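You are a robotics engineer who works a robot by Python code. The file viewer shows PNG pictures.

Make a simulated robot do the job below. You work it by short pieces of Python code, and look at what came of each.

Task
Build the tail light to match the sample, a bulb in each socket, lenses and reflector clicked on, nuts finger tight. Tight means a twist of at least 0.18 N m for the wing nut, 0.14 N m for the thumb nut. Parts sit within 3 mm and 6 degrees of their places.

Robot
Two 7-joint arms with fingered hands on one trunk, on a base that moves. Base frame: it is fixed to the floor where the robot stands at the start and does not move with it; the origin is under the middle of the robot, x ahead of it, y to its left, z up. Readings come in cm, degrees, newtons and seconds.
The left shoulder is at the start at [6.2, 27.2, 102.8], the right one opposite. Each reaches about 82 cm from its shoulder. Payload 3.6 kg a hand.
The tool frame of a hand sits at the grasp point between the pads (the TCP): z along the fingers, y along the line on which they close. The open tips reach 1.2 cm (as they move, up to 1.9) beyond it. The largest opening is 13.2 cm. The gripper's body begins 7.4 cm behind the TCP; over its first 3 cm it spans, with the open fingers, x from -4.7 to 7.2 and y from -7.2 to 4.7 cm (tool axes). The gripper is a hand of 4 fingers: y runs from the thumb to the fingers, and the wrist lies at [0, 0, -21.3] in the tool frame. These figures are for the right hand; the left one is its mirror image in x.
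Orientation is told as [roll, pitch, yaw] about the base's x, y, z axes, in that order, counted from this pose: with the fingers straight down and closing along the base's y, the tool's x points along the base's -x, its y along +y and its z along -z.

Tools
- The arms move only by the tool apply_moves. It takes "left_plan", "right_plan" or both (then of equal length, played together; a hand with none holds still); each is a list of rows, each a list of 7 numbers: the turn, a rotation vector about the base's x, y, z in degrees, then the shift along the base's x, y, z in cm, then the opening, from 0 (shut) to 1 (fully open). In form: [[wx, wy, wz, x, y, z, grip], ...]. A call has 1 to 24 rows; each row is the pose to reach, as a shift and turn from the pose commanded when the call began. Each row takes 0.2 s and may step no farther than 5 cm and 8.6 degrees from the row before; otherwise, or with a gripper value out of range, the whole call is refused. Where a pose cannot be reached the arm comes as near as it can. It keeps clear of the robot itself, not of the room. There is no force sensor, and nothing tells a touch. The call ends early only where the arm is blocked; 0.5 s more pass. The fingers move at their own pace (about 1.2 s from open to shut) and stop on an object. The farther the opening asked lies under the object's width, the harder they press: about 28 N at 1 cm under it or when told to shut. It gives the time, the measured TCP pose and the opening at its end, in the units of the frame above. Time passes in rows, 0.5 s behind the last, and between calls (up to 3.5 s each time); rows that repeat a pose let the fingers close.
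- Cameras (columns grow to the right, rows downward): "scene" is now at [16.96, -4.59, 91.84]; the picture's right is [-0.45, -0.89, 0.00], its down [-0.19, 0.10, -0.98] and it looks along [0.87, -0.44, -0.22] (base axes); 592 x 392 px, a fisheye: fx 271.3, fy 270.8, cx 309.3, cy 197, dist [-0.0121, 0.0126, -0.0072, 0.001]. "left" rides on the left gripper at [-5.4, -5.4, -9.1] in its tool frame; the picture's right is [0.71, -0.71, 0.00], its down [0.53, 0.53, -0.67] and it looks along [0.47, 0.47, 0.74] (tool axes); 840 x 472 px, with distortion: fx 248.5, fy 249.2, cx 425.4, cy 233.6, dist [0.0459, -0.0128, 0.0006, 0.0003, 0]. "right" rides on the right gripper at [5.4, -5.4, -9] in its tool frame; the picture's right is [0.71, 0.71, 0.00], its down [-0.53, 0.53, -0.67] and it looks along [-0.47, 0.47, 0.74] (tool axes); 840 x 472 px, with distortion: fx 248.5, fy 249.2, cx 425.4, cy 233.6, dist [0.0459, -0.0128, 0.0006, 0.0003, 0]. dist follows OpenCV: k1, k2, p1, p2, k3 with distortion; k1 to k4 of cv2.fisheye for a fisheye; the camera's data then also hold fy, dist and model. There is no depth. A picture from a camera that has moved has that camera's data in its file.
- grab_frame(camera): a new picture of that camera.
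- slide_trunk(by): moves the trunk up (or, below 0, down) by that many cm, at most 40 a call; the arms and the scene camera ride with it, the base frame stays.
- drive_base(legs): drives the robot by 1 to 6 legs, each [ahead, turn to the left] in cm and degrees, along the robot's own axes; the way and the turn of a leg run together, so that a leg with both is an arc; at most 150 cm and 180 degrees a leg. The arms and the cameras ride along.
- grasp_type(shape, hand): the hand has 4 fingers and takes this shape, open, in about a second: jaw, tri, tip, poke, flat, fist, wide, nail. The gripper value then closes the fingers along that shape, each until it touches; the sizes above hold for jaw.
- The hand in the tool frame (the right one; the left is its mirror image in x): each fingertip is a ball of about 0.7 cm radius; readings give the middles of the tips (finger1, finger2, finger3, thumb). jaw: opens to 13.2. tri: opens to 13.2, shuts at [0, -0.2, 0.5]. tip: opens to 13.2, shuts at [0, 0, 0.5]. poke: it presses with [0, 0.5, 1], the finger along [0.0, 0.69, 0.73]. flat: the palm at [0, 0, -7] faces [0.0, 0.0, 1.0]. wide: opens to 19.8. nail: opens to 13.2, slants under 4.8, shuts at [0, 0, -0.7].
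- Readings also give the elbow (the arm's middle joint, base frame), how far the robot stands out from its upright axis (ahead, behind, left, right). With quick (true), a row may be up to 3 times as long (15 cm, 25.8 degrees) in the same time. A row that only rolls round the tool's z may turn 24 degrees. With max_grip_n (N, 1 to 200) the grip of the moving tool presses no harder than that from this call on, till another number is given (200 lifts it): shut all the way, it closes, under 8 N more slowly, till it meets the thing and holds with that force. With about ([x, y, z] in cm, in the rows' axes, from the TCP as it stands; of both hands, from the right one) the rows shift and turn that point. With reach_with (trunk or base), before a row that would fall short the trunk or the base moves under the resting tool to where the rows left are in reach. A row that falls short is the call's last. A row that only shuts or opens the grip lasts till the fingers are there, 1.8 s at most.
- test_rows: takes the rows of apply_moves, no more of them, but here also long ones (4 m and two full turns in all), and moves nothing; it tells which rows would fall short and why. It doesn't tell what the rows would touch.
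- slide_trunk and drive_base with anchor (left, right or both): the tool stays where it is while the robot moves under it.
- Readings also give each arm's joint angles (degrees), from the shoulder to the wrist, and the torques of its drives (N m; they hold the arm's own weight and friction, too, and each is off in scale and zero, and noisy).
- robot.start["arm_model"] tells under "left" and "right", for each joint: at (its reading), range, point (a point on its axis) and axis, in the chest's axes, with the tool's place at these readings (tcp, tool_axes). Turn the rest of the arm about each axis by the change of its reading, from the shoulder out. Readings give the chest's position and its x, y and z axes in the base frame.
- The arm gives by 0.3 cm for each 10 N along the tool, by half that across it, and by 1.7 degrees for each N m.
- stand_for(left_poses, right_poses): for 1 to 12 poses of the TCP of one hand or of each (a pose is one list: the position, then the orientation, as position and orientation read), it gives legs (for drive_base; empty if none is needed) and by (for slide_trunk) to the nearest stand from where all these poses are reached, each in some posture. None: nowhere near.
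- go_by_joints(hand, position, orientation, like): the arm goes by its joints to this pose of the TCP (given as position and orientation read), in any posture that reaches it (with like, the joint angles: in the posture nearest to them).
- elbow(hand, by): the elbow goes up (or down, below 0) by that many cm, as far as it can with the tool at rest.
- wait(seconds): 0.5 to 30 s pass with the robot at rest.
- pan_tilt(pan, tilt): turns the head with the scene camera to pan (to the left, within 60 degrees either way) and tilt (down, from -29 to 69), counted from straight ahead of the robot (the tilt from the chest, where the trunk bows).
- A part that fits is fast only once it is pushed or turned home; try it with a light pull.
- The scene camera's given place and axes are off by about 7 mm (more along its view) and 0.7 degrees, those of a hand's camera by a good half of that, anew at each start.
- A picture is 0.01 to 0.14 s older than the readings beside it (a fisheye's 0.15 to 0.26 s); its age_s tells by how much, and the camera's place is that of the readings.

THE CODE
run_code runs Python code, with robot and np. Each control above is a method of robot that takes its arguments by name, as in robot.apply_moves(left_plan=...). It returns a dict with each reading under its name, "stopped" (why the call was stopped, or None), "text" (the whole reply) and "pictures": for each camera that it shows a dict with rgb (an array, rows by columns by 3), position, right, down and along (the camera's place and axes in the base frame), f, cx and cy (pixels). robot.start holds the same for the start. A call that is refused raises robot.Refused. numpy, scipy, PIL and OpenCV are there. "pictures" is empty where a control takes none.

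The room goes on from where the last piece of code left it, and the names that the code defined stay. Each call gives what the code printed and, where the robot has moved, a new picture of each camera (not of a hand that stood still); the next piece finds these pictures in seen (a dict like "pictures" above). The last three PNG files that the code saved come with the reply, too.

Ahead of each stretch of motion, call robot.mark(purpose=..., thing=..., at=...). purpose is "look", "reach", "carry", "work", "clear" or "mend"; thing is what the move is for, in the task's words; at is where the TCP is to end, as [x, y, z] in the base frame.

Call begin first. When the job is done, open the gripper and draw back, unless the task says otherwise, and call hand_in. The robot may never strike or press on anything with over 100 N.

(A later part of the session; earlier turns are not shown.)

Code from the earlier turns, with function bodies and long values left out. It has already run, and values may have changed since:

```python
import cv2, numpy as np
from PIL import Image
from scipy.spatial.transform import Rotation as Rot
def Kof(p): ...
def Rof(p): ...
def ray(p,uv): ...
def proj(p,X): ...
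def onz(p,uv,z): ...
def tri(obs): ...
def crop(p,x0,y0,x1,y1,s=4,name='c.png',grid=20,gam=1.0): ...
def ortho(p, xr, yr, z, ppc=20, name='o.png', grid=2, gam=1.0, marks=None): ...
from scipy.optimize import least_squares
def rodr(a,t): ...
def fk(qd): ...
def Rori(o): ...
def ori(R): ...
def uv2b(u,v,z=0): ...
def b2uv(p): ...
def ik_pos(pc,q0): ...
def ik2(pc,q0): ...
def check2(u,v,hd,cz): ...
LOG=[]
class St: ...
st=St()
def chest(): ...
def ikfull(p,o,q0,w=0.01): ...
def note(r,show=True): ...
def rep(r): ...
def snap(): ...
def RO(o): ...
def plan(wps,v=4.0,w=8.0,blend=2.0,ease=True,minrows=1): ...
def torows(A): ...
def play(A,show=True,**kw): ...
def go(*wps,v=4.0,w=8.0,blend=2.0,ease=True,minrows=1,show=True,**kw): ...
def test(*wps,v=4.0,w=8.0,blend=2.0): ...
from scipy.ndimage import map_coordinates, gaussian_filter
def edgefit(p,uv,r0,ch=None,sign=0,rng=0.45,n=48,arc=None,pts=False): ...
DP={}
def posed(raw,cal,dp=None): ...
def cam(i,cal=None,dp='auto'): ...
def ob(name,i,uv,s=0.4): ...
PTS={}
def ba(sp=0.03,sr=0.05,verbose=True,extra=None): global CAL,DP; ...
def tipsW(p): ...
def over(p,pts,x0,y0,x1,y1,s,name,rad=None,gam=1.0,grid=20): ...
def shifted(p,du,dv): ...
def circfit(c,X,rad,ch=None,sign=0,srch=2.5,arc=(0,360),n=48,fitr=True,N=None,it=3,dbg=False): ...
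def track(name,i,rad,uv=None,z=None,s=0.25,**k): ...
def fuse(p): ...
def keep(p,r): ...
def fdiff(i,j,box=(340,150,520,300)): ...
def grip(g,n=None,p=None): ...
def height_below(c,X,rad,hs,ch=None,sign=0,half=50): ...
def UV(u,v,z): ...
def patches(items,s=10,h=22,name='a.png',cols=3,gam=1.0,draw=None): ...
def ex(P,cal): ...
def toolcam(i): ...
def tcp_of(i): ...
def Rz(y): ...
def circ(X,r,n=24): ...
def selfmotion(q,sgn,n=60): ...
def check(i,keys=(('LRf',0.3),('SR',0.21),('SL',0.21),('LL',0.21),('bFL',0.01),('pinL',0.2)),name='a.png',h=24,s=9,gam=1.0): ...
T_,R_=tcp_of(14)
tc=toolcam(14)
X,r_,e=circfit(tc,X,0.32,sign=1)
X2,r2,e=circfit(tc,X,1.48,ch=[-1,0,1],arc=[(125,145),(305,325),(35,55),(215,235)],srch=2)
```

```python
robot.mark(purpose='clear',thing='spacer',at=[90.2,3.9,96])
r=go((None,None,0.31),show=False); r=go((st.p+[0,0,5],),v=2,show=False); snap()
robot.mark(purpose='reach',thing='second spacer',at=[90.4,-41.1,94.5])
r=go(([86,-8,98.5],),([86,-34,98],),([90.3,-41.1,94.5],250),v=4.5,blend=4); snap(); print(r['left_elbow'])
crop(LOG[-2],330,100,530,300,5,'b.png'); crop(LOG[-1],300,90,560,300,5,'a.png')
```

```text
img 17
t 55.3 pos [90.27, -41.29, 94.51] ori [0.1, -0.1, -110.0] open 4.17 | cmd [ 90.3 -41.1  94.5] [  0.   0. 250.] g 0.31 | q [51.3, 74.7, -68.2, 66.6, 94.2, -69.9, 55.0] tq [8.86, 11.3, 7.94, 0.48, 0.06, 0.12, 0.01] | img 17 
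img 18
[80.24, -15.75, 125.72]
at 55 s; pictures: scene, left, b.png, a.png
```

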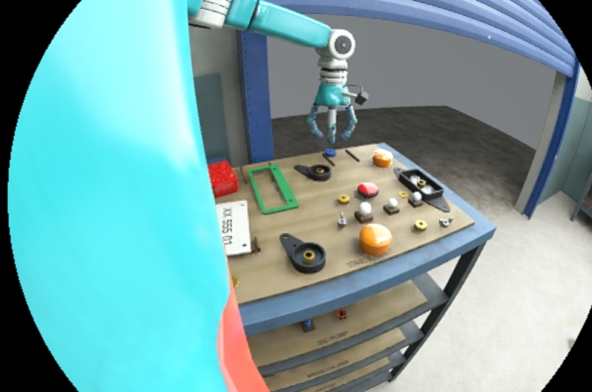

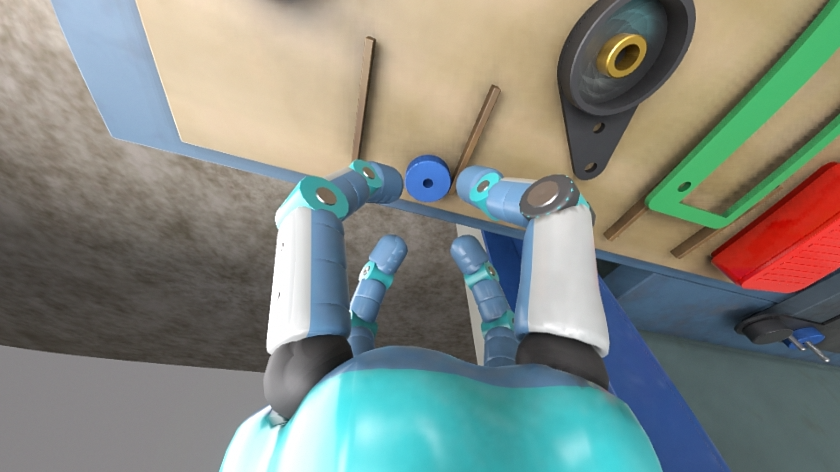

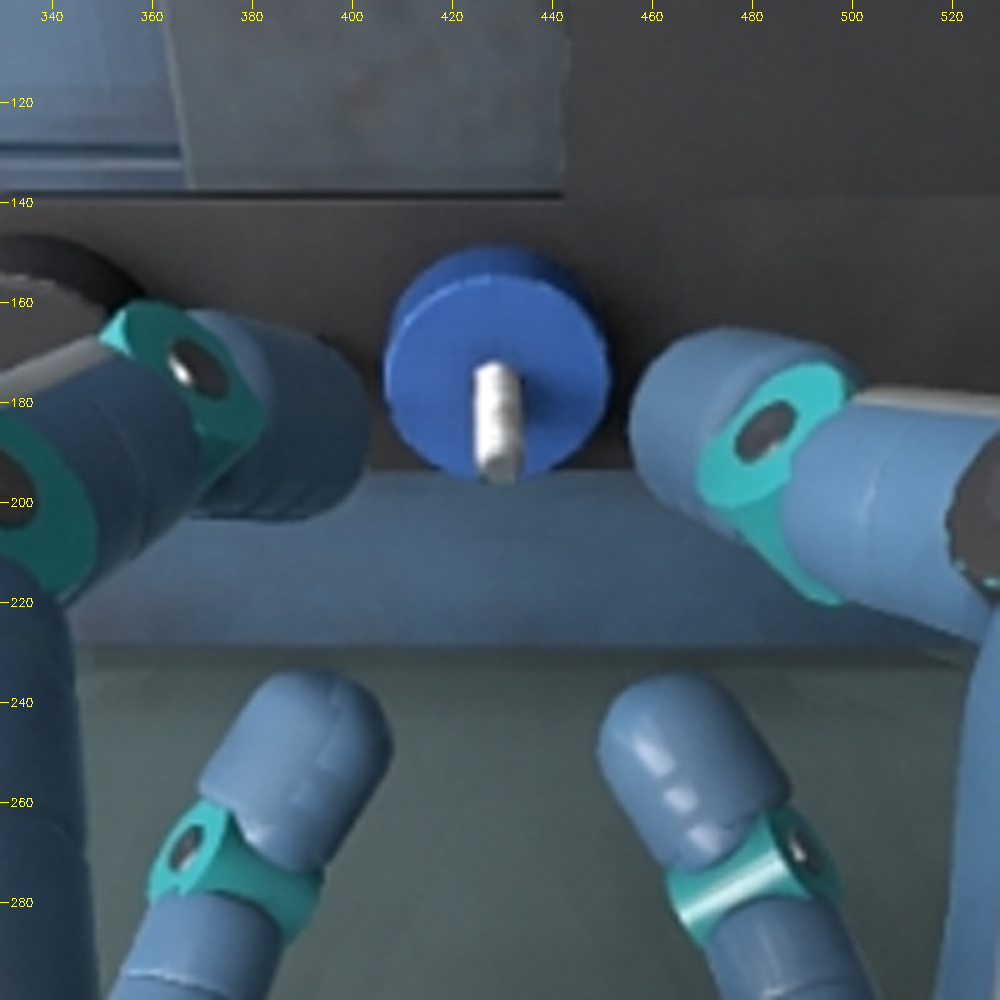

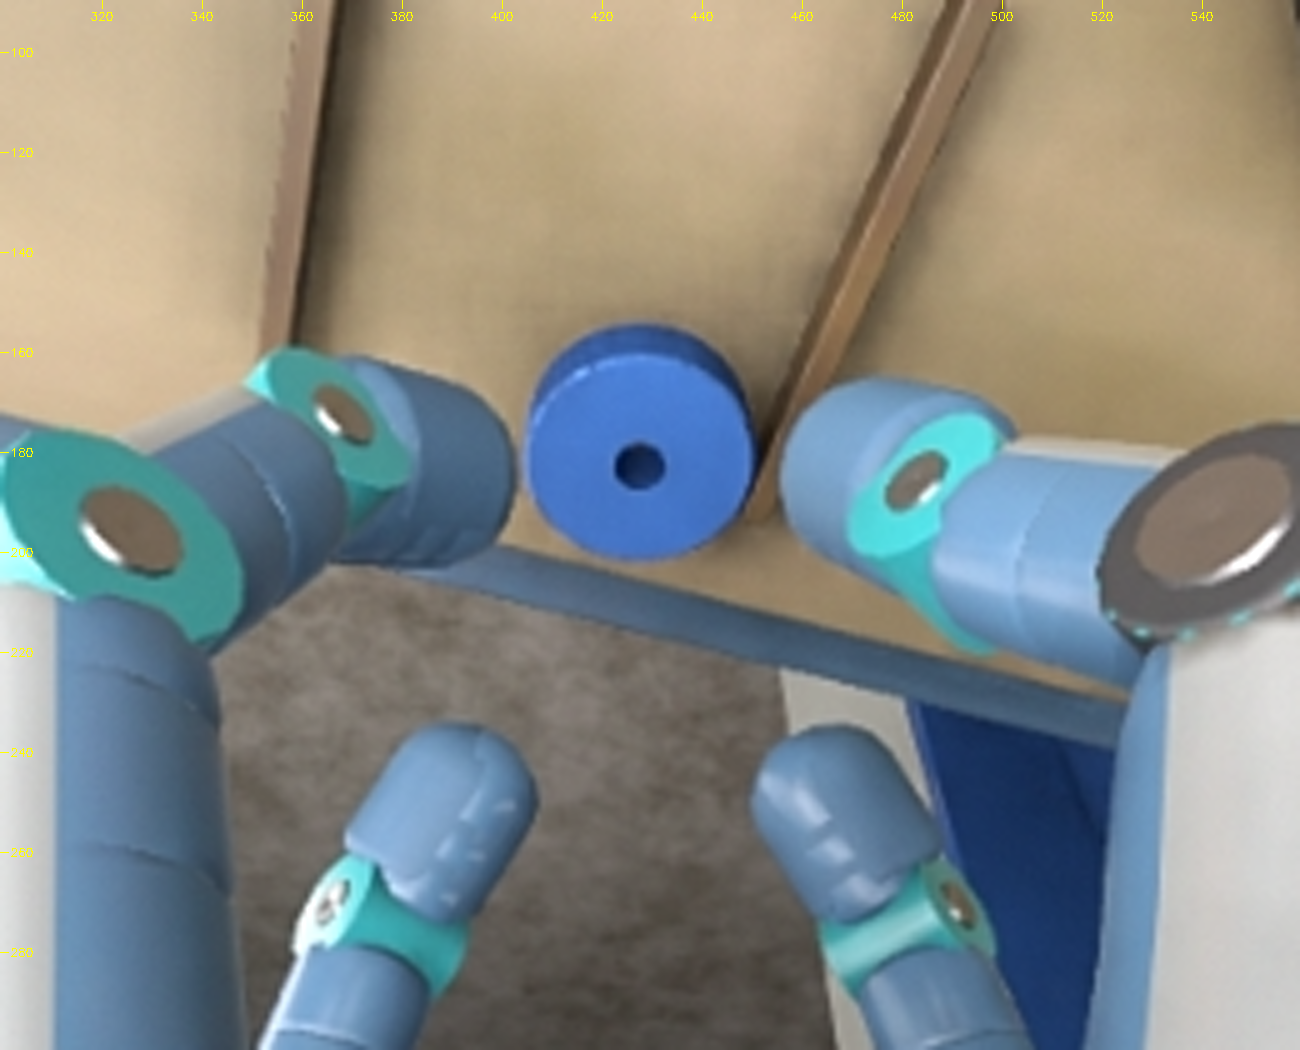

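```python
track('sp2',18,0.32,uv=(427.7,182.8),sign=1); track('frF',18,0.33,uv=(684,187),sign=1)
ob('sBf',18,(451.3,194),.6); ob('sBf',3,(468.7,281.2),.6); ob('sBf',4,(474,315.3),.6)
ob('LR',17,(429.7,193.3),.5); ob('LR',16,(431.6,252),.5); ob('pinR',16,(378,237.3),.5); ob('SR',16,(498.3,103.2),.8)
ba(0.04,0.07,verbose=['sp2','sBf','sBn','LR','frF'],extra=ex)
print([ (i,(LOG[i]['tcp']-LOG[i]['cmd']).round(2).tolist()) for i in range(14,19)])
ortho(cam(18),(82,95),(-48,-34),89.24,60,'a.png',1)
```

```text
sp2 18 [427.47 182.96] [ 90.53 -41.16  89.73] r 0.328 e 0.04
frF 18 [683.83 186.42] [ 83.92 -26.74  90.01] r 0.336 e 0.21
CAL [-0.15 -0.03 -0.47 -0.3  -0.1  -0.03] sd [0.08 0.09 0.1  0.15 0.16 0.17] cost 32.5
sp2       [ 90.56 -41.05  89.71] uv [ 84.24 -52.81] sd [0.09 0.08 0.08] [(0, 0.2), (1, 0.1), (3, 0.2), (4, 0.1), (5, 0.1), (6, 0.2), (18, 0.2)]
frF       [ 83.95 -26.4   90.05] uv [ 79.66 -37.41] sd [0.07 0.07 0.09] [(0, 0.1), (1, 0.1), (3, 0.2), (4, 0.0), (18, 0.3)]
sBn       [ 84.28 -40.06  89.33] uv [ 78.15 -51.  ] sd [0.13 0.09 0.17] [(0, 1.1), (1, 0.9), (3, 0.3)]
LR        [90.22  4.01 93.23] uv [89.94 -8.12] sd [0.09 0.08 0.09] [(10, 0.3), (11, 0.2), (16, 0.1), (17, 0.6)]
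sBf       [ 90.83 -39.12  89.38] uv [ 84.77 -50.94] sd [0.12 0.1  0.12] [(3, 0.1), (4, 0.3), (18, 0.3)]
[(14, [-0.17, -0.04, 0.07]), (15, [0.14, -0.03, 0.05]), (16, [0.06, -0.05, 0.06]), (17, [0.07, -0.05, 0.07]), (18, [-0.03, -0.19, 0.01])]
at 55 s; pictures: a.png
```

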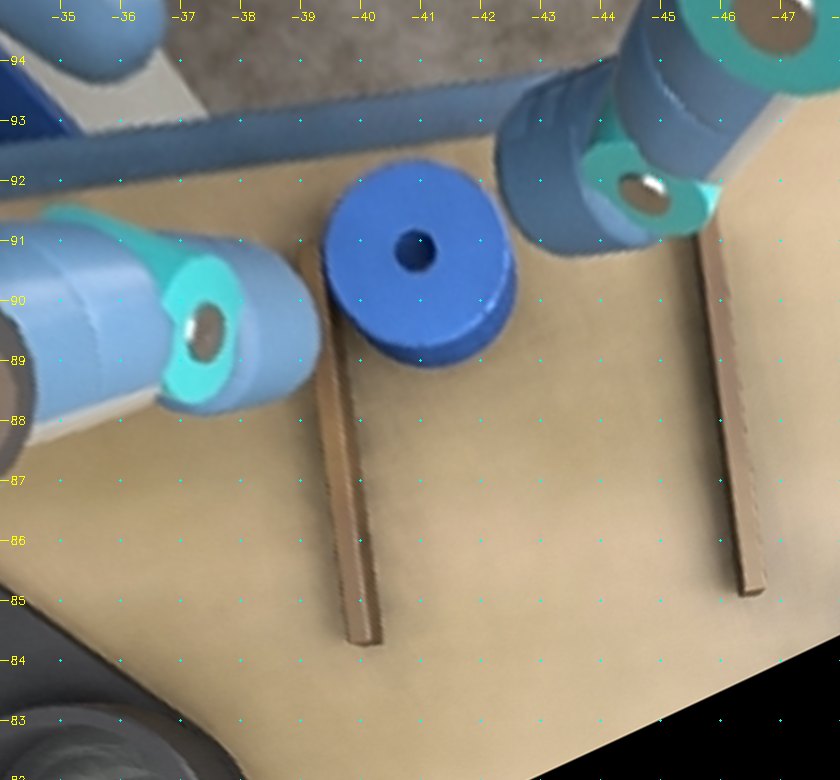

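```python
st.p=st.p+[0.0,-0.07,0.05]
r=robot.grasp_type(shape='tip',hand='left'); st.g=1.0; note(r,False)
r=robot.elbow(hand='left',by=-13); note(r); print(r['left_elbow'])
r=go(([90.55,-41.05,92.5],277.7,0.31),v=1.0,w=6); print(r['left_fingertips']); snap()
test(([88,-34,98],),([86,-8,98.5],),([88,19.7,97],),([88,19.7,91.5],),v=4.5,blend=4)
```

```text
t 58.1 pos [90.29, -41.24, 94.5] ori [0.0, -0.1, -110.1] open 13.12 | cmd [ 90.3  -41.17  94.55] [  0.   0. 250.] g 1.0 | q [29.2, 52.2, -4.9, 65.9, 50.3, -98.8, 46.0] tq [9.42, 12.68, 5.88, 4.85, 0.06, 0.12, 0.02] | img 18 
[76.53, -15.57, 113.23]
t 59.8 pos [90.5, -40.96, 92.44] ori [-0.2, 0.1, -82.3] open 5.06 | cmd [ 90.55 -41.05  92.5 ] [  0.    0.  277.7] g 0.31 | q [28.9, 48.6, -1.3, 62.7, 45.1, -98.0, 70.2] tq [8.82, 11.46, 5.69, 5.27, 0.07, 0.1, -0.04] | img 18 
[[-9.34, -0.01, -0.54], [-0.07, 2.92, 0.55], [9.63, -0.02, -0.99], [0.02, -3.76, 0.56]]
img 19
17 every row is in reach
left fingertips at the last pose, as now bent (base frame): [[89.3, 10.5, 92.0], [90.8, 20.1, 90.8], [86.7, 29.3, 92.4], [84.7, 19.3, 90.8]]
at 60 s; pictures: scene, left
```

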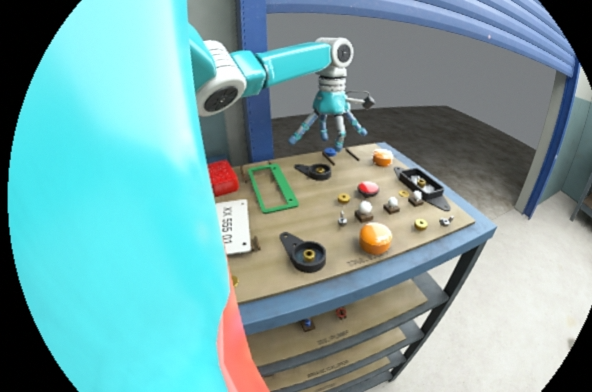

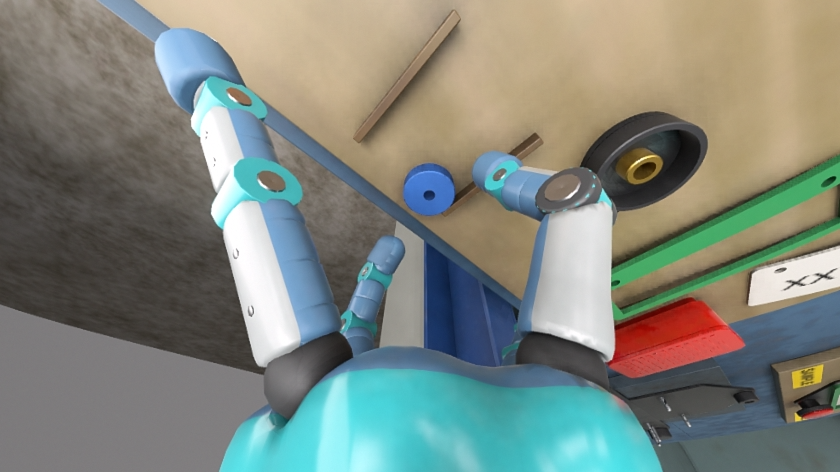

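```python
X=track('sp2',19,0.32,sign=1,srch=3)
r=go(([90.55,-41.05,90.08],),v=0.7); print(r['left_fingertips']); snap(); track('sp2',-1,0.32,sign=1,srch=3)
grip(0,10); snap()
crop(LOG[-2],330,130,530,300,5,'b.png');crop(LOG[-1],330,130,530,300,5,'a.png')
```

```text
sp2 19 [428.84 194.95] [ 90.38 -41.04  89.71] r 0.331 e 0.02
t 61.7 pos [90.51, -41.03, 90.15] ori [-0.3, 0.1, -82.4] open 4.01 | cmd [ 90.55 -41.05  90.08] [  0.    0.  277.7] g 0.31 | q [28.8, 47.1, -2.1, 59.3, 44.1, -94.4, 68.8] tq [8.4, 11.73, 5.13, 3.88, -0.08, 0.06, -0.1] | img 19 
[[-9.13, 0.05, -0.53], [0.0, 2.71, 0.54], [9.29, 0.0, -0.62], [0.03, -2.7, 0.47]]
img 20
sp2 20 [430.35 222.18] [ 90.42 -40.95  89.71] r 0.334 e 0.08
t 62.8 pos [90.57, -41.12, 90.18] ori [-0.3, 0.1, -82.4] open 2.55 | cmd [ 90.55 -41.05  90.08] [  0.    0.  277.7] g 0.0 | q [28.8, 47.1, -2.1, 59.3, 44.2, -94.5, 68.7] tq [7.97, 11.34, 4.81, 4.27, -0.3, 0.12, -0.02] | img 20 
[[-9.13, 0.05, -0.53], [-0.04, 2.45, 0.57], [9.29, 0.0, -0.62], [0.07, -1.58, 0.62]]
img 21
at 63 s; pictures: scene, left, b.png, a.png
```

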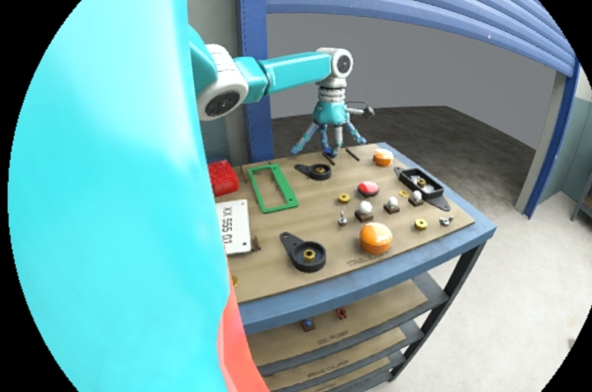

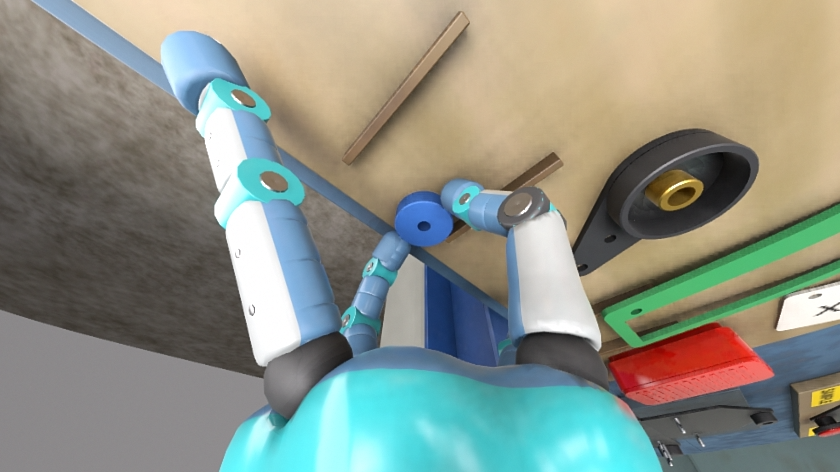

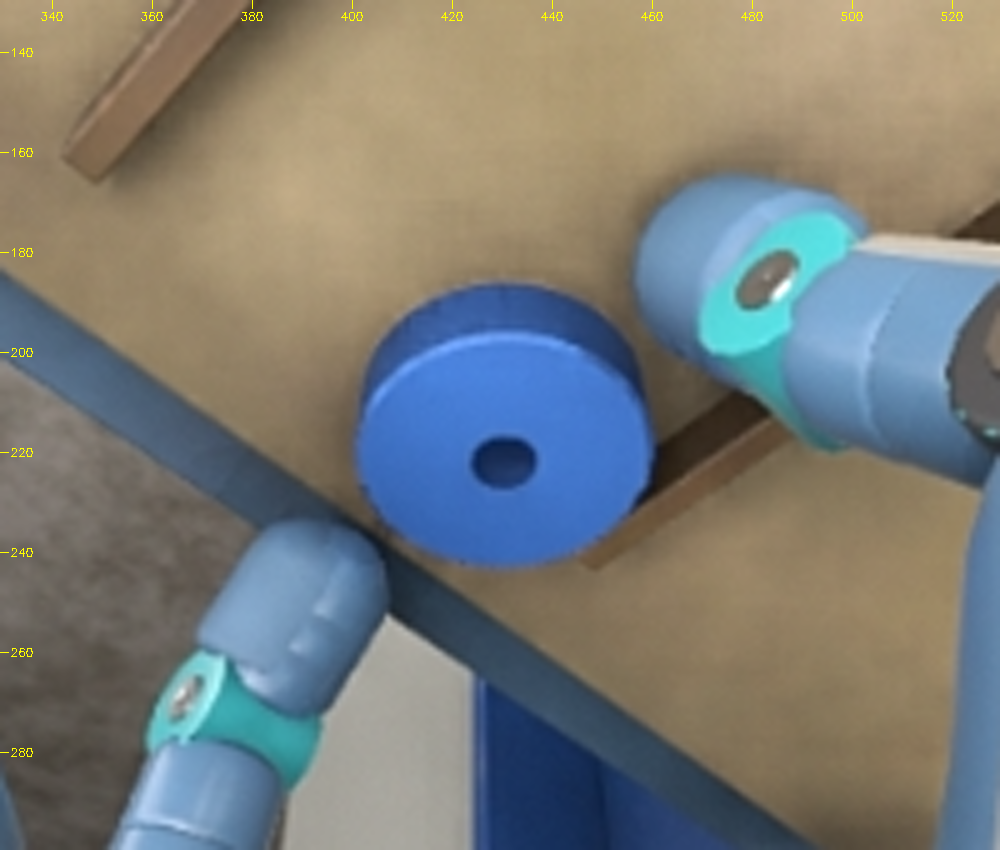

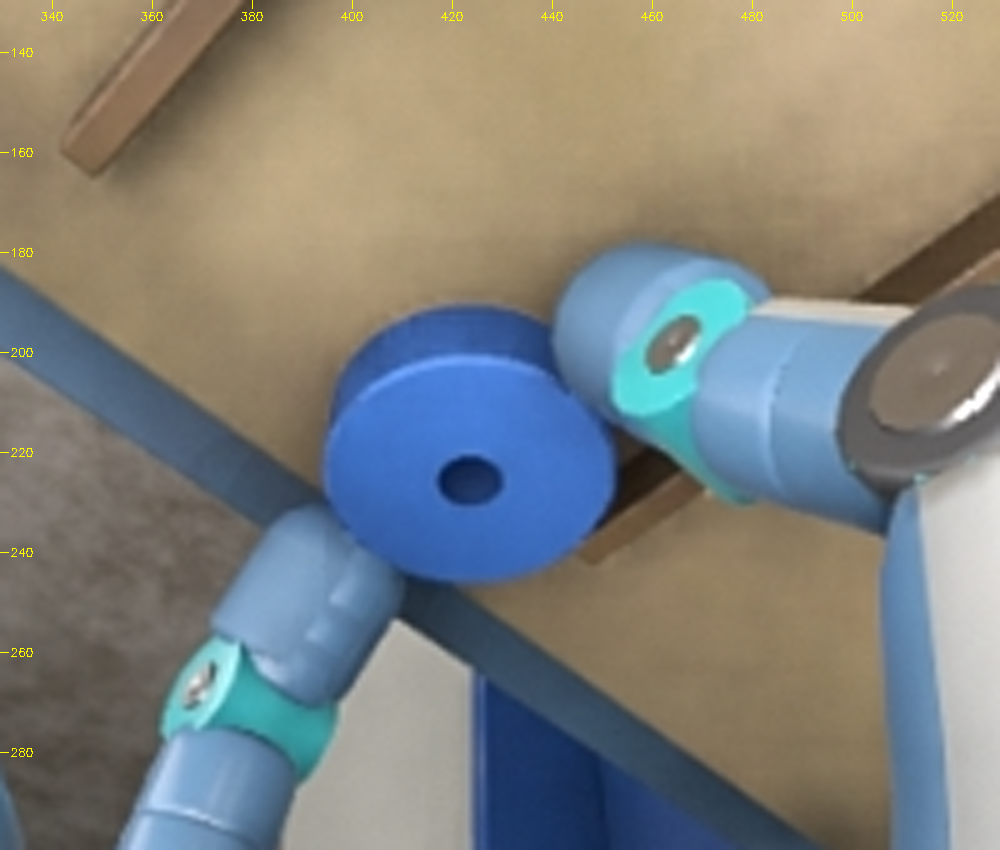

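```python
robot.mark(purpose='carry',thing='second spacer',at=[88,19.7,96])
r=go((st.p+[0,0,3],),v=0.8); print(r['left_fingertips']); snap()
crop(LOG[-1],330,130,530,300,5,'a.png')
```

```text
t 64.3 pos [90.6, -40.97, 92.91] ori [-0.2, 0.1, -82.4] open 2.64 | cmd [ 90.55 -41.05  93.08] [  0.    0.  277.7] g 0.0 | q [28.9, 48.9, -0.9, 63.4, 45.1, -98.8, 70.3] tq [9.41, 12.07, 5.69, 4.56, 0.03, 0.09, -0.07] | img 21 
[[-8.25, -0.03, 0.06], [0.06, 2.27, 0.58], [7.88, -0.08, 0.3], [-0.06, -1.5, 0.51]]
img 22
at 64 s; pictures: scene, left, a.png
```

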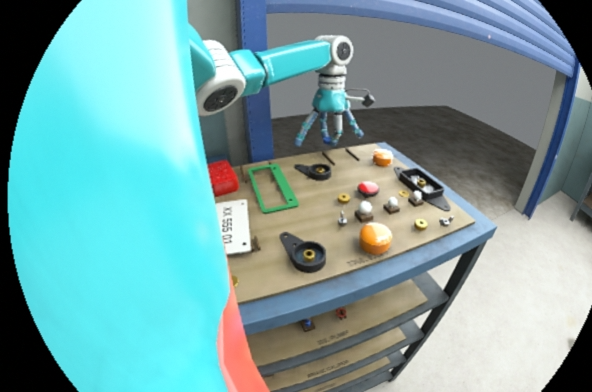

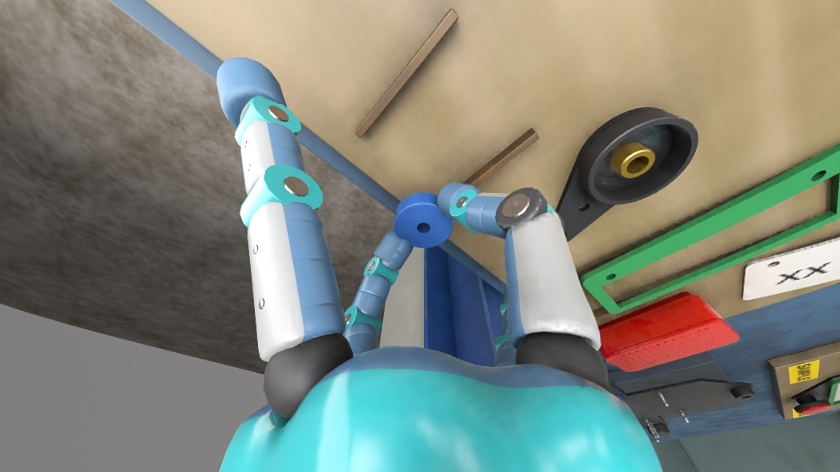

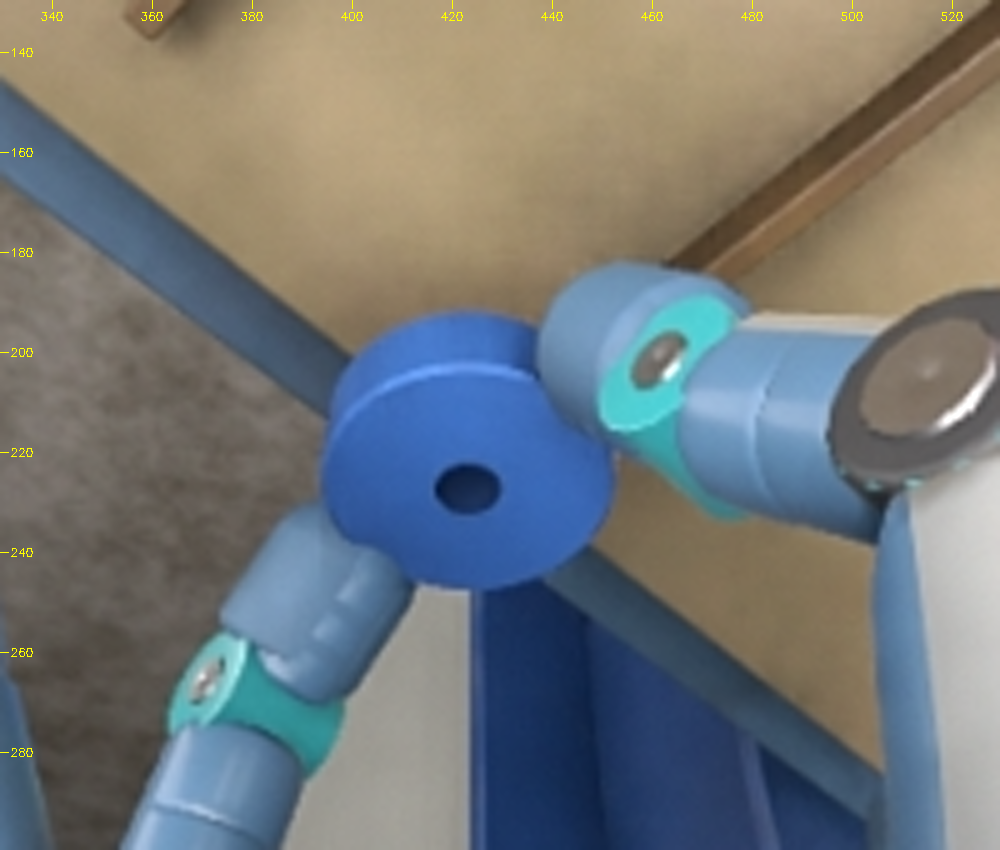

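```python
def mcirc(x,y,z,r,a0=0,a1=360,n=40,sg=0):
    A=np.radians(np.linspace(a0,a1,max(4,int(n*(a1-a0)/360)),endpoint=False)); o=np.zeros_like(A)
    return np.c_[x+r*np.cos(A),y+r*np.sin(A),z+o, -np.sin(A),np.cos(A),o]
def mline(a,b,n=12):
    a=np.array(a,float);b=np.array(b,float); t=(np.arange(n)+.5)/n; d=(b-a)/np.linalg.norm(b-a)
    return np.c_[a+np.outer(t,b-a),np.tile(d,(n,1))]
def edges_of(c,P,Tn,srch,ch=None):
    u=proj(c,P); tt=proj(c,P+1e-3*Tn)-u; L=np.linalg.norm(tt,axis=1,keepdims=True); nn=np.c_[tt[:,1],-tt[:,0]]/np.maximum(L,1e-12)
    t=np.arange(-srch,srch+.01,0.1); im=c['rgb'].astype(float); yy=u[:,1,None]+t*nn[:,1,None]; xx=u[:,0,None]+t*nn[:,0,None]
    chs=[im[...,k] for k in range(3)] if ch is None else [im@np.array(ch,float)]
    g=np.sqrt(sum(np.gradient(map_coordinates(k,[yy,xx],order=3,prefilter=False,mode='nearest'),0.1,axis=1)**2 for k in chs))
    j=(g*np.exp(-(t/(2.0*srch))**2)).argmax(1); W=g[np.arange(len(j)),j]
    ok=(u[:,0]>2)&(u[:,0]<im.shape[1]-3)&(u[:,1]>2)&(u[:,1]<im.shape[0]-3)&(j>0)&(j<len(t)-1)
    return u+t[j][:,None]*nn,nn,W*ok
def fitpose(cams,M,p0,R0,sp=(1,1,1),sr=(10,10,10),srch=3,ch=None,masks=None,it=4,wmin=4,name=None,s=5,pad=15,gam=1.0,quiet=False):
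    """M: model points+tangents in the part's frame (one array, or one per camera); priors sp (cm), sr (deg) about the cameras' frame axes"""
    if isinstance(cams,dict): cams=[cams]; masks=[masks]
    if masks is None: masks=[None]*len(cams)
    Ms=M if isinstance(M,list) else [M]*len(cams)
    p0=np.array(p0,float); x=np.zeros(6); pose=lambda x:(p0+x[:3],Rot.from_rotvec(np.radians(x[3:])).as_matrix()@R0)
    for k in range(it):
        p,R=pose(x); E=[]
        for c,mk,m in zip(cams,masks,Ms):
            Q,nn,W=edges_of(c,m[:,:3]@R.T+p,m[:,3:]@R.T,srch,ch)
            if mk is not None: W=W*(mk[np.clip(Q[:,1].round().astype(int),0,mk.shape[0]-1),np.clip(Q[:,0].round().astype(int),0,mk.shape[1]-1)]==0)
            W=np.where(W>wmin,np.sqrt(np.minimum(W/20,1)),0); E.append((Q,nn,W))
        def f(x):
            p,R=pose(x); o=[]
            for c,(Q,nn,W),m in zip(cams,E,Ms):
                e=W*((proj(c,m[:,:3]@R.T+p)-Q)*nn).sum(1)/0.5; o.append(np.sign(e)*np.sqrt(np.log1p(np.minimum(e*e,1e4))))
            return np.r_[np.concatenate(o),x[:3]/np.array(sp),x[3:]/np.array(sr)]
        r=least_squares(f,x,diff_step=1e-4,x_scale=[.1,.1,.1,1,1,1]) if False else least_squares(f,x,x_scale=[.1,.1,.1,1,1,1]); x=r.x; srch=max(1.3,srch*0.65)
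    p,R=pose(x); sd=np.sqrt(np.diag(np.linalg.pinv(r.jac.T@r.jac))); Wall=np.concatenate([e[2] for e in E]); res=np.abs(r.fun[:len(Wall)])[Wall>0]
    if not quiet: print('fit p',p.round(3).tolist(),'dp',x[:3].round(2),'drot',x[3:].round(1),'sd',sd.round(2),'n',len(res),'inl %.2f'%np.mean(res<0.85))
    if name:
        ims=[]
        for c,(Q,nn,W),m in zip(cams,E,Ms):
            u=proj(c,m[:,:3]@R.T+p); H_,W_=c['rgb'].shape[:2]; v=u[(u[:,0]>-50)&(u[:,0]<W_+50)&(u[:,1]>-50)&(u[:,1]<H_+50)]
            x0,y0=np.maximum(v.min(0)-pad,0).astype(int); x1,y1=np.minimum(v.max(0)+pad,[W_,H_]).astype(int)
            crop(c,x0,y0,x1,y1,s,name,gam=gam); im=np.array(Image.open(name))
            for w,ww in zip(u,W):
                if abs(w[0])<3000: cv2.circle(im,(int(round((w[0]-x0+.5)*s)),int(round((w[1]-y0+.5)*s))),1,(255,0,255) if ww>0 else (255,255,0),-1)
            ims.append(im)
        H_=max(a.shape[0] for a in ims); Image.fromarray(np.hstack([np.pad(a,((0,H_-a.shape[0]),(0,4),(0,0))) for a in ims])).save(name)
    return p,R
def mask(*polys,shape=(472,840)):
    m=np.zeros(shape,np.uint8)
    for q in polys:
        if len(q)==3 and np.isscalar(q[0]): cv2.circle(m,(int(q[0]),int(q[1])),int(q[2]),1,-1)
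        else: cv2.fillPoly(m,[np.array(q,np.int32)],1)
    return m
r=go(([88,-34,98],),([86,-8,98.5],),([87.9,19.2,97.7],255),v=4.5,blend=4); print(r['left_fingertips'],r['left_elbow']); snap()
# tool frame: z down; camera lies towards 225 deg
MSP=np.r_[mcirc(0,0,0,1.49,n=60),mcirc(0,0,0,0.33,n=24),mcirc(0,0,0.9,1.49,165,285,n=60)]
tc=toolcam(-1); mk=mask((455,197,21),(393,249,21))
X=onz(tc,(423.2,227.3),0.45)[0]; hp,hR=fitpose(tc,MSP,X,np.eye(3),sp=(.5,.5,.1),sr=(5,5,.01),masks=mk,name='a.png',s=10)
```

```text
t 68.4 pos [87.93, 19.12, 97.74] ori [0.2, 0.0, -104.7] open 2.63 | cmd [87.9 19.2 97.7] [  0.   0. 255.] g 0.0 | q [-58.6, 37.2, 66.5, 89.5, 68.5, -94.5, -3.0] tq [-7.55, 9.47, 8.21, 2.63, -0.03, 0.06, 0.0] | img 22 
[[-8.32, 0.01, 0.12], [0.06, 2.27, 0.58], [7.61, -0.05, 0.4], [-0.06, -1.5, 0.51]] [59.05, 22.31, 117.8]
img 23
fit p [-0.054, 0.318, 0.224] dp [-0.16 -0.13 -0.23] drot [-1.7 -3.9 -0. ] sd [0.02 0.03 0.04 0.81 0.61 0.01] n 79 inl 0.87
at 68 s; pictures: scene, left, a.png
```

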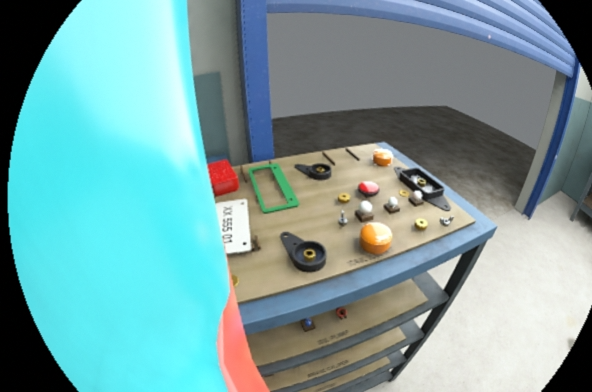

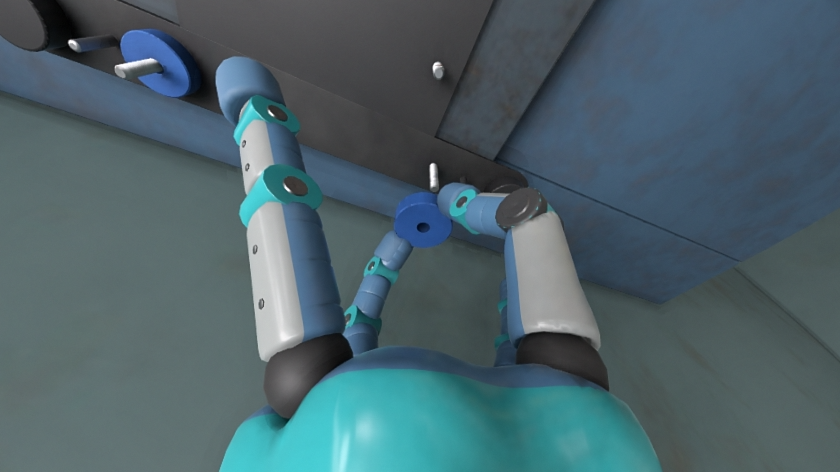

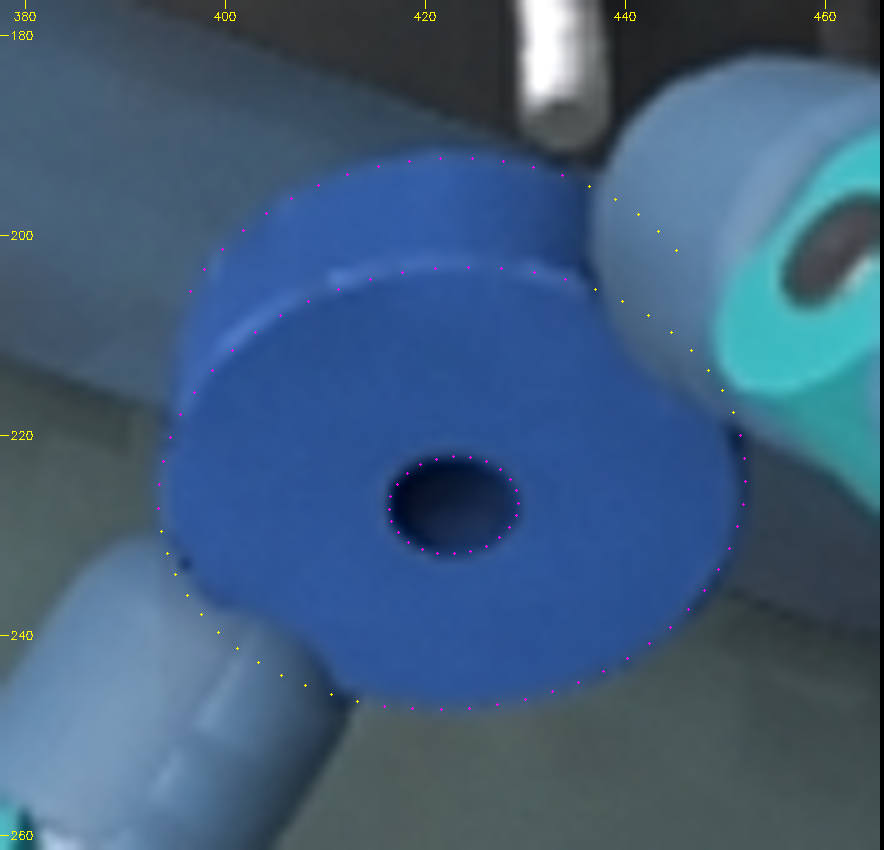

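```python
for i,uv,mk_ in ((20,(430.3,222.2),None),(21,(423.6,225.6),mask((457,197,19),(393,249,19))),(22,(423.2,227.3),mk),(23,(423.2,227.3),mk)):
    tc=toolcam(i); X=onz(tc,uv,0.4)[0]; print(i,LOG[i]['T']); fitpose(tc,MSP,X,np.eye(3),sp=(.5,.5,.3),sr=(5,5,.01),masks=mk_)
check(23,(('LL',0.21),('LLf',0.3),('SL',0.21),('LR',0.21),('pinR',0.2),('SLf',0.3)),name='a.png')
```

```text
20 [ 90.51 -41.04  90.12]
fit p [0.028, -0.135, 0.361] dp [-0.06 -0.06 -0.04] drot [-0.5  0.8  0. ] sd [0.02 0.01 0.03 0.48 0.47 0.01] n 104 inl 0.91
21 [ 90.55 -41.09  90.14]
fit p [-0.045, 0.293, 0.357] dp [-0.05 -0.03 -0.04] drot [-0.8  0.2  0. ] sd [0.02 0.02 0.03 0.68 0.56 0.01] n 86 inl 0.97
22 [ 90.56 -41.    92.93]
fit p [-0.076, 0.276, 0.143] dp [-0.15 -0.15 -0.26] drot [ 0.3 -3.3 -0. ] sd [0.02 0.02 0.04 0.79 0.59 0.01] n 79 inl 0.92
23 [87.88 19.15 97.73]
fit p [-0.106, 0.26, 0.128] dp [-0.18 -0.16 -0.27] drot [-1.8 -4.7  0. ] sd [0.02 0.03 0.04 0.8  0.62 0.01] n 77 inl 0.87
{'LL': [434.0, 187.3], 'LLf': [433.0, 165.6], 'SL': [439.0, 72.4], 'LR': [119.8, 70.4], 'pinR': [73.3, 42.9], 'SLf': [437.9, 67.2]}
at 68 s; pictures: a.png
```

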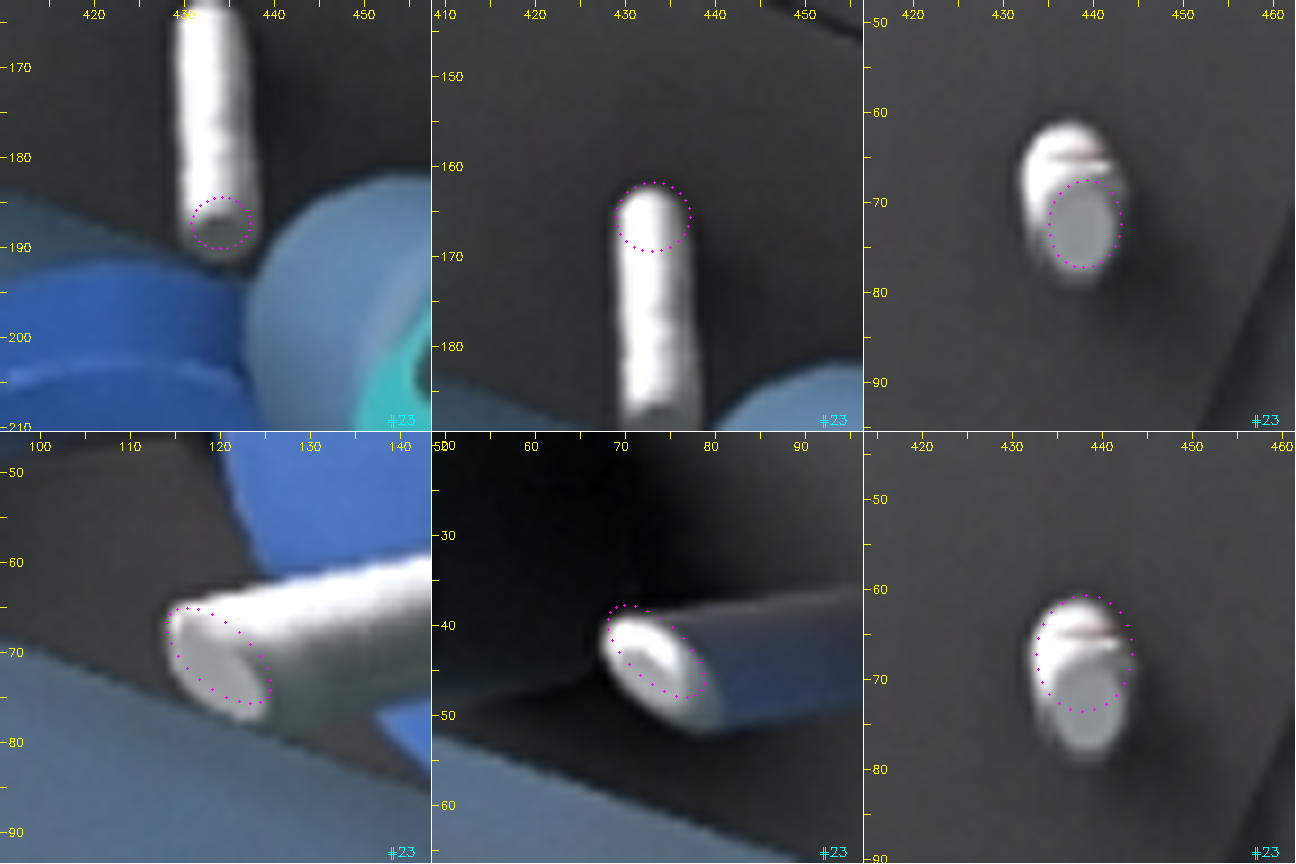

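```python
for k,uv in(('LL',(434.1,188.8)),('LLf',(432.8,166.3)),('SL',(438.6,73.6)),('LR',(119.5,72.6)),('pinR',(73.2,45.3)),('SLf',(437.3,67.6))): ob(k,23,uv,0.45)
ba(0.04,0.07,verbose=['LR','LL','SL','SR','LLf'],extra=ex); print(DP[23])
T_,R_=tcp_of(23); print(T_,ori(R_),st.p)
held=np.array([-0.11,0.31,1.08])
d=PTS['LL']-(T_+R_@held); print(d)
r=go((st.p+d+[0,0,0.3],),v=1.0); snap(); check(-1,(('LLf',0.3),('SL',0.21),('LR',0.21),('pinR',0.2),('SLf',0.3),('SR',0.21)),name='a.png')
tc=toolcam(-1); X=onz(tc,(423.2,227.3),0.2)[0]; fitpose(tc,MSP,X,np.eye(3),sp=(.5,.5,.3),sr=(5,5,.01),masks=mk)
```

```text
CAL [-0.18 -0.15 -0.51 -0.13  0.03 -0.18] sd [0.06 0.07 0.09 0.13 0.12 0.14] cost 39.3
LR        [90.15  3.94 93.21] uv [89.87 -8.18] sd [0.07 0.06 0.09] [(10, 0.3), (11, 0.1), (16, 0.1), (17, 0.5), (23, 0.2)]
LL        [88.06 19.7  93.21] uv [89.9   7.72] sd [0.06 0.08 0.09] [(10, 0.6), (11, 0.1), (12, 0.2), (13, 0.3), (14, 0.2), (23, 0.5)]
LLf       [88.06 19.7  90.22] uv [89.91  7.72] sd [0.06 0.08 0.1 ] [(10, 0.3), (11, 0.7), (23, 0.2)]
SR        [84.35  5.39 91.7 ] uv [84.32 -5.96] sd [0.06 0.06 0.09] [(9, 0.3), (10, 0.4), (11, 0.3), (12, 0.2), (13, 0.7), (14, 0.1), (16, 0.4)]
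SL        [82.85 16.83 91.71] uv [84.36  5.58] sd [0.05 0.07 0.09] [(9, 0.1), (10, 0.4), (11, 0.2), (12, 0.4), (13, 0.3), (14, 0.0), (23, 0.1)]
[-0.03  0.01 -0.03 -0.02 -0.03  0.05]
[87.85 19.15 97.7 ] [   0.14    0.05 -104.7 ] [87.9 19.2 97.7]
[-0.07  0.73 -3.41]
t 69.7 pos [87.75, 20.0, 94.58] ori [0.1, 0.0, -105.1] open 2.63 | cmd [87.83 19.93 94.59] [  0.   0. 255.] g 0.0 | q [-56.7, 36.0, 63.6, 86.2, 66.3, -91.0, -6.0] tq [-7.62, 8.82, 8.25, 2.98, -0.03, 0.06, -0.04] | img 23 
img 24
{'LLf': [422.6, 185.2], 'SL': [423.3, 79.6], 'LR': [24.2, 85.9], 'pinR': [-18.1, 57.9], 'SLf': [423.4, 72.4], 'SR': [78.3, -79.8]}
fit p [-0.202, 0.245, 0.167] dp [-0.04 -0.02 -0.03] drot [-2.2 -4.3 -0. ] sd [0.02 0.03 0.04 0.85 0.62 0.01] n 78 inl 0.87
at 70 s; pictures: scene, left, a.png
```

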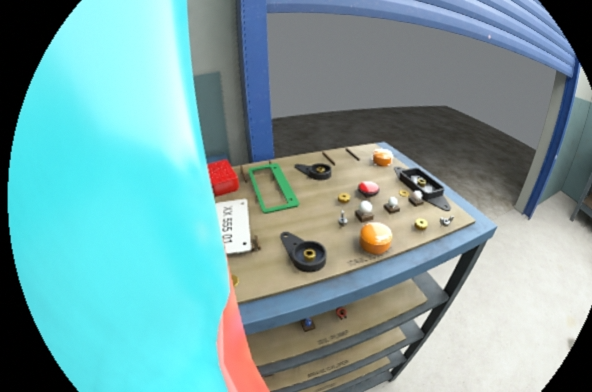

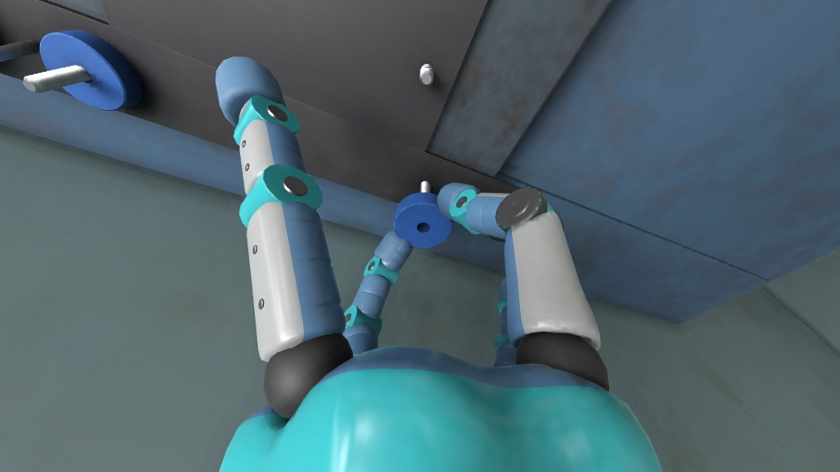

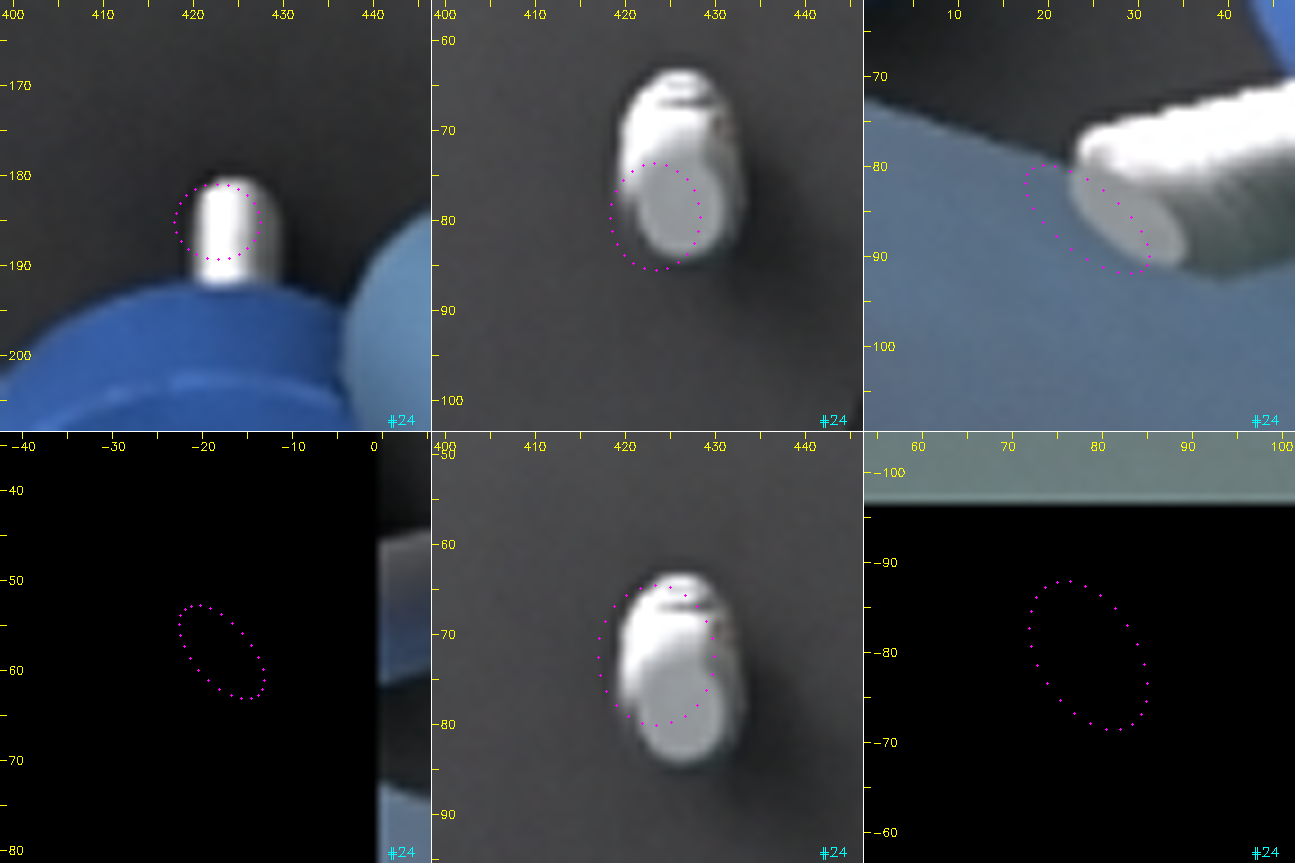

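```python
for k,uv in(('LLf',(424.9,184.6)),('SL',(426.2,78.8)),('LR',(29.2,85.4)),('SLf',(426,71))): ob(k,24,uv,0.45)
ba(0.06,0.09,verbose=['LR','LL','LLf'],extra=ex); print(DP[24])
T_,R_=tcp_of(24); print(T_,ori(R_),st.p)
tc=toolcam(20); p20,_=fitpose(tc,MSP,onz(tc,(430.3,222.2),0.4)[0],np.eye(3),sp=(.5,.5,.3),sr=(5,5,.01)); print('expect z',LOG[20]['T'][2]-89.72)
tc=toolcam(24); hp,hR=fitpose(tc,MSP,onz(tc,(423.2,227.3),0.2)[0],np.eye(3),sp=(.5,.5,.3),sr=(5,5,.01),masks=mk)
held=hp+hR@[0,0,0.9]; d=PTS['LL']-(T_+R_@held); print(held,d)
```

```text
CAL [-0.2  -0.14 -0.55 -0.13  0.02 -0.09] sd [0.07 0.08 0.1  0.14 0.14 0.16] cost 33.4
LR        [90.16  3.93 93.21] uv [89.88 -8.19] sd [0.09 0.08 0.1 ] [(10, 0.2), (11, 0.1), (16, 0.2), (17, 0.3), (23, 0.1), (24, 0.1)]
LL        [88.03 19.72 93.2 ] uv [89.88  7.74] sd [0.07 0.09 0.1 ] [(10, 0.6), (11, 0.1), (12, 0.2), (13, 0.3), (14, 0.2), (23, 0.4)]
LLf       [88.04 19.72 90.21] uv [89.89  7.75] sd [0.07 0.09 0.11] [(10, 0.3), (11, 0.6), (23, 0.3), (24, 0.1)]
[ 0.04 -0.06  0.03  0.03  0.04  0.07]
[87.82 19.88 94.6 ] [   0.15    0.04 -105.24] [87.83 19.93 94.59]
fit p [-0.096, -0.161, 0.351] dp [-0.07 -0.07 -0.05] drot [-0.6  0.9 -0. ] sd [0.02 0.01 0.03 0.49 0.47 0.01] n 104 inl 0.91
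expect z 0.40034677014779163
fit p [-0.224, 0.241, 0.128] dp [-0.06 -0.04 -0.07] drot [-2.2 -4.4 -0. ] sd [0.02 0.03 0.04 0.85 0.62 0.01] n 78 inl 0.87
[-0.29  0.27  1.03] [ 0.02  0.2  -0.37]
at 70 s; pictures: none, as the robot has not moved
```

```python
r=go((st.p+[-0.02,0.18,-0.1],),(st.p+[-0.02,0.18,-0.85],),v=0.25,blend=0.05); snap(); fdiff(-2,-1)
```

```text
t 71.1 pos [87.77, 19.99, 93.74] ori [0.2, 0.0, -105.1] open 2.63 | cmd [87.81 20.11 93.74] [  0.   0. 255.] g 0.0 | q [-56.1, 35.6, 62.9, 85.2, 65.7, -90.0, -6.7] tq [-8.33, 8.5, 7.63, 2.8, -0.29, -0.14, 0.0] | img 24 
img 25
at 71 s; pictures: scene, left, d.png
```

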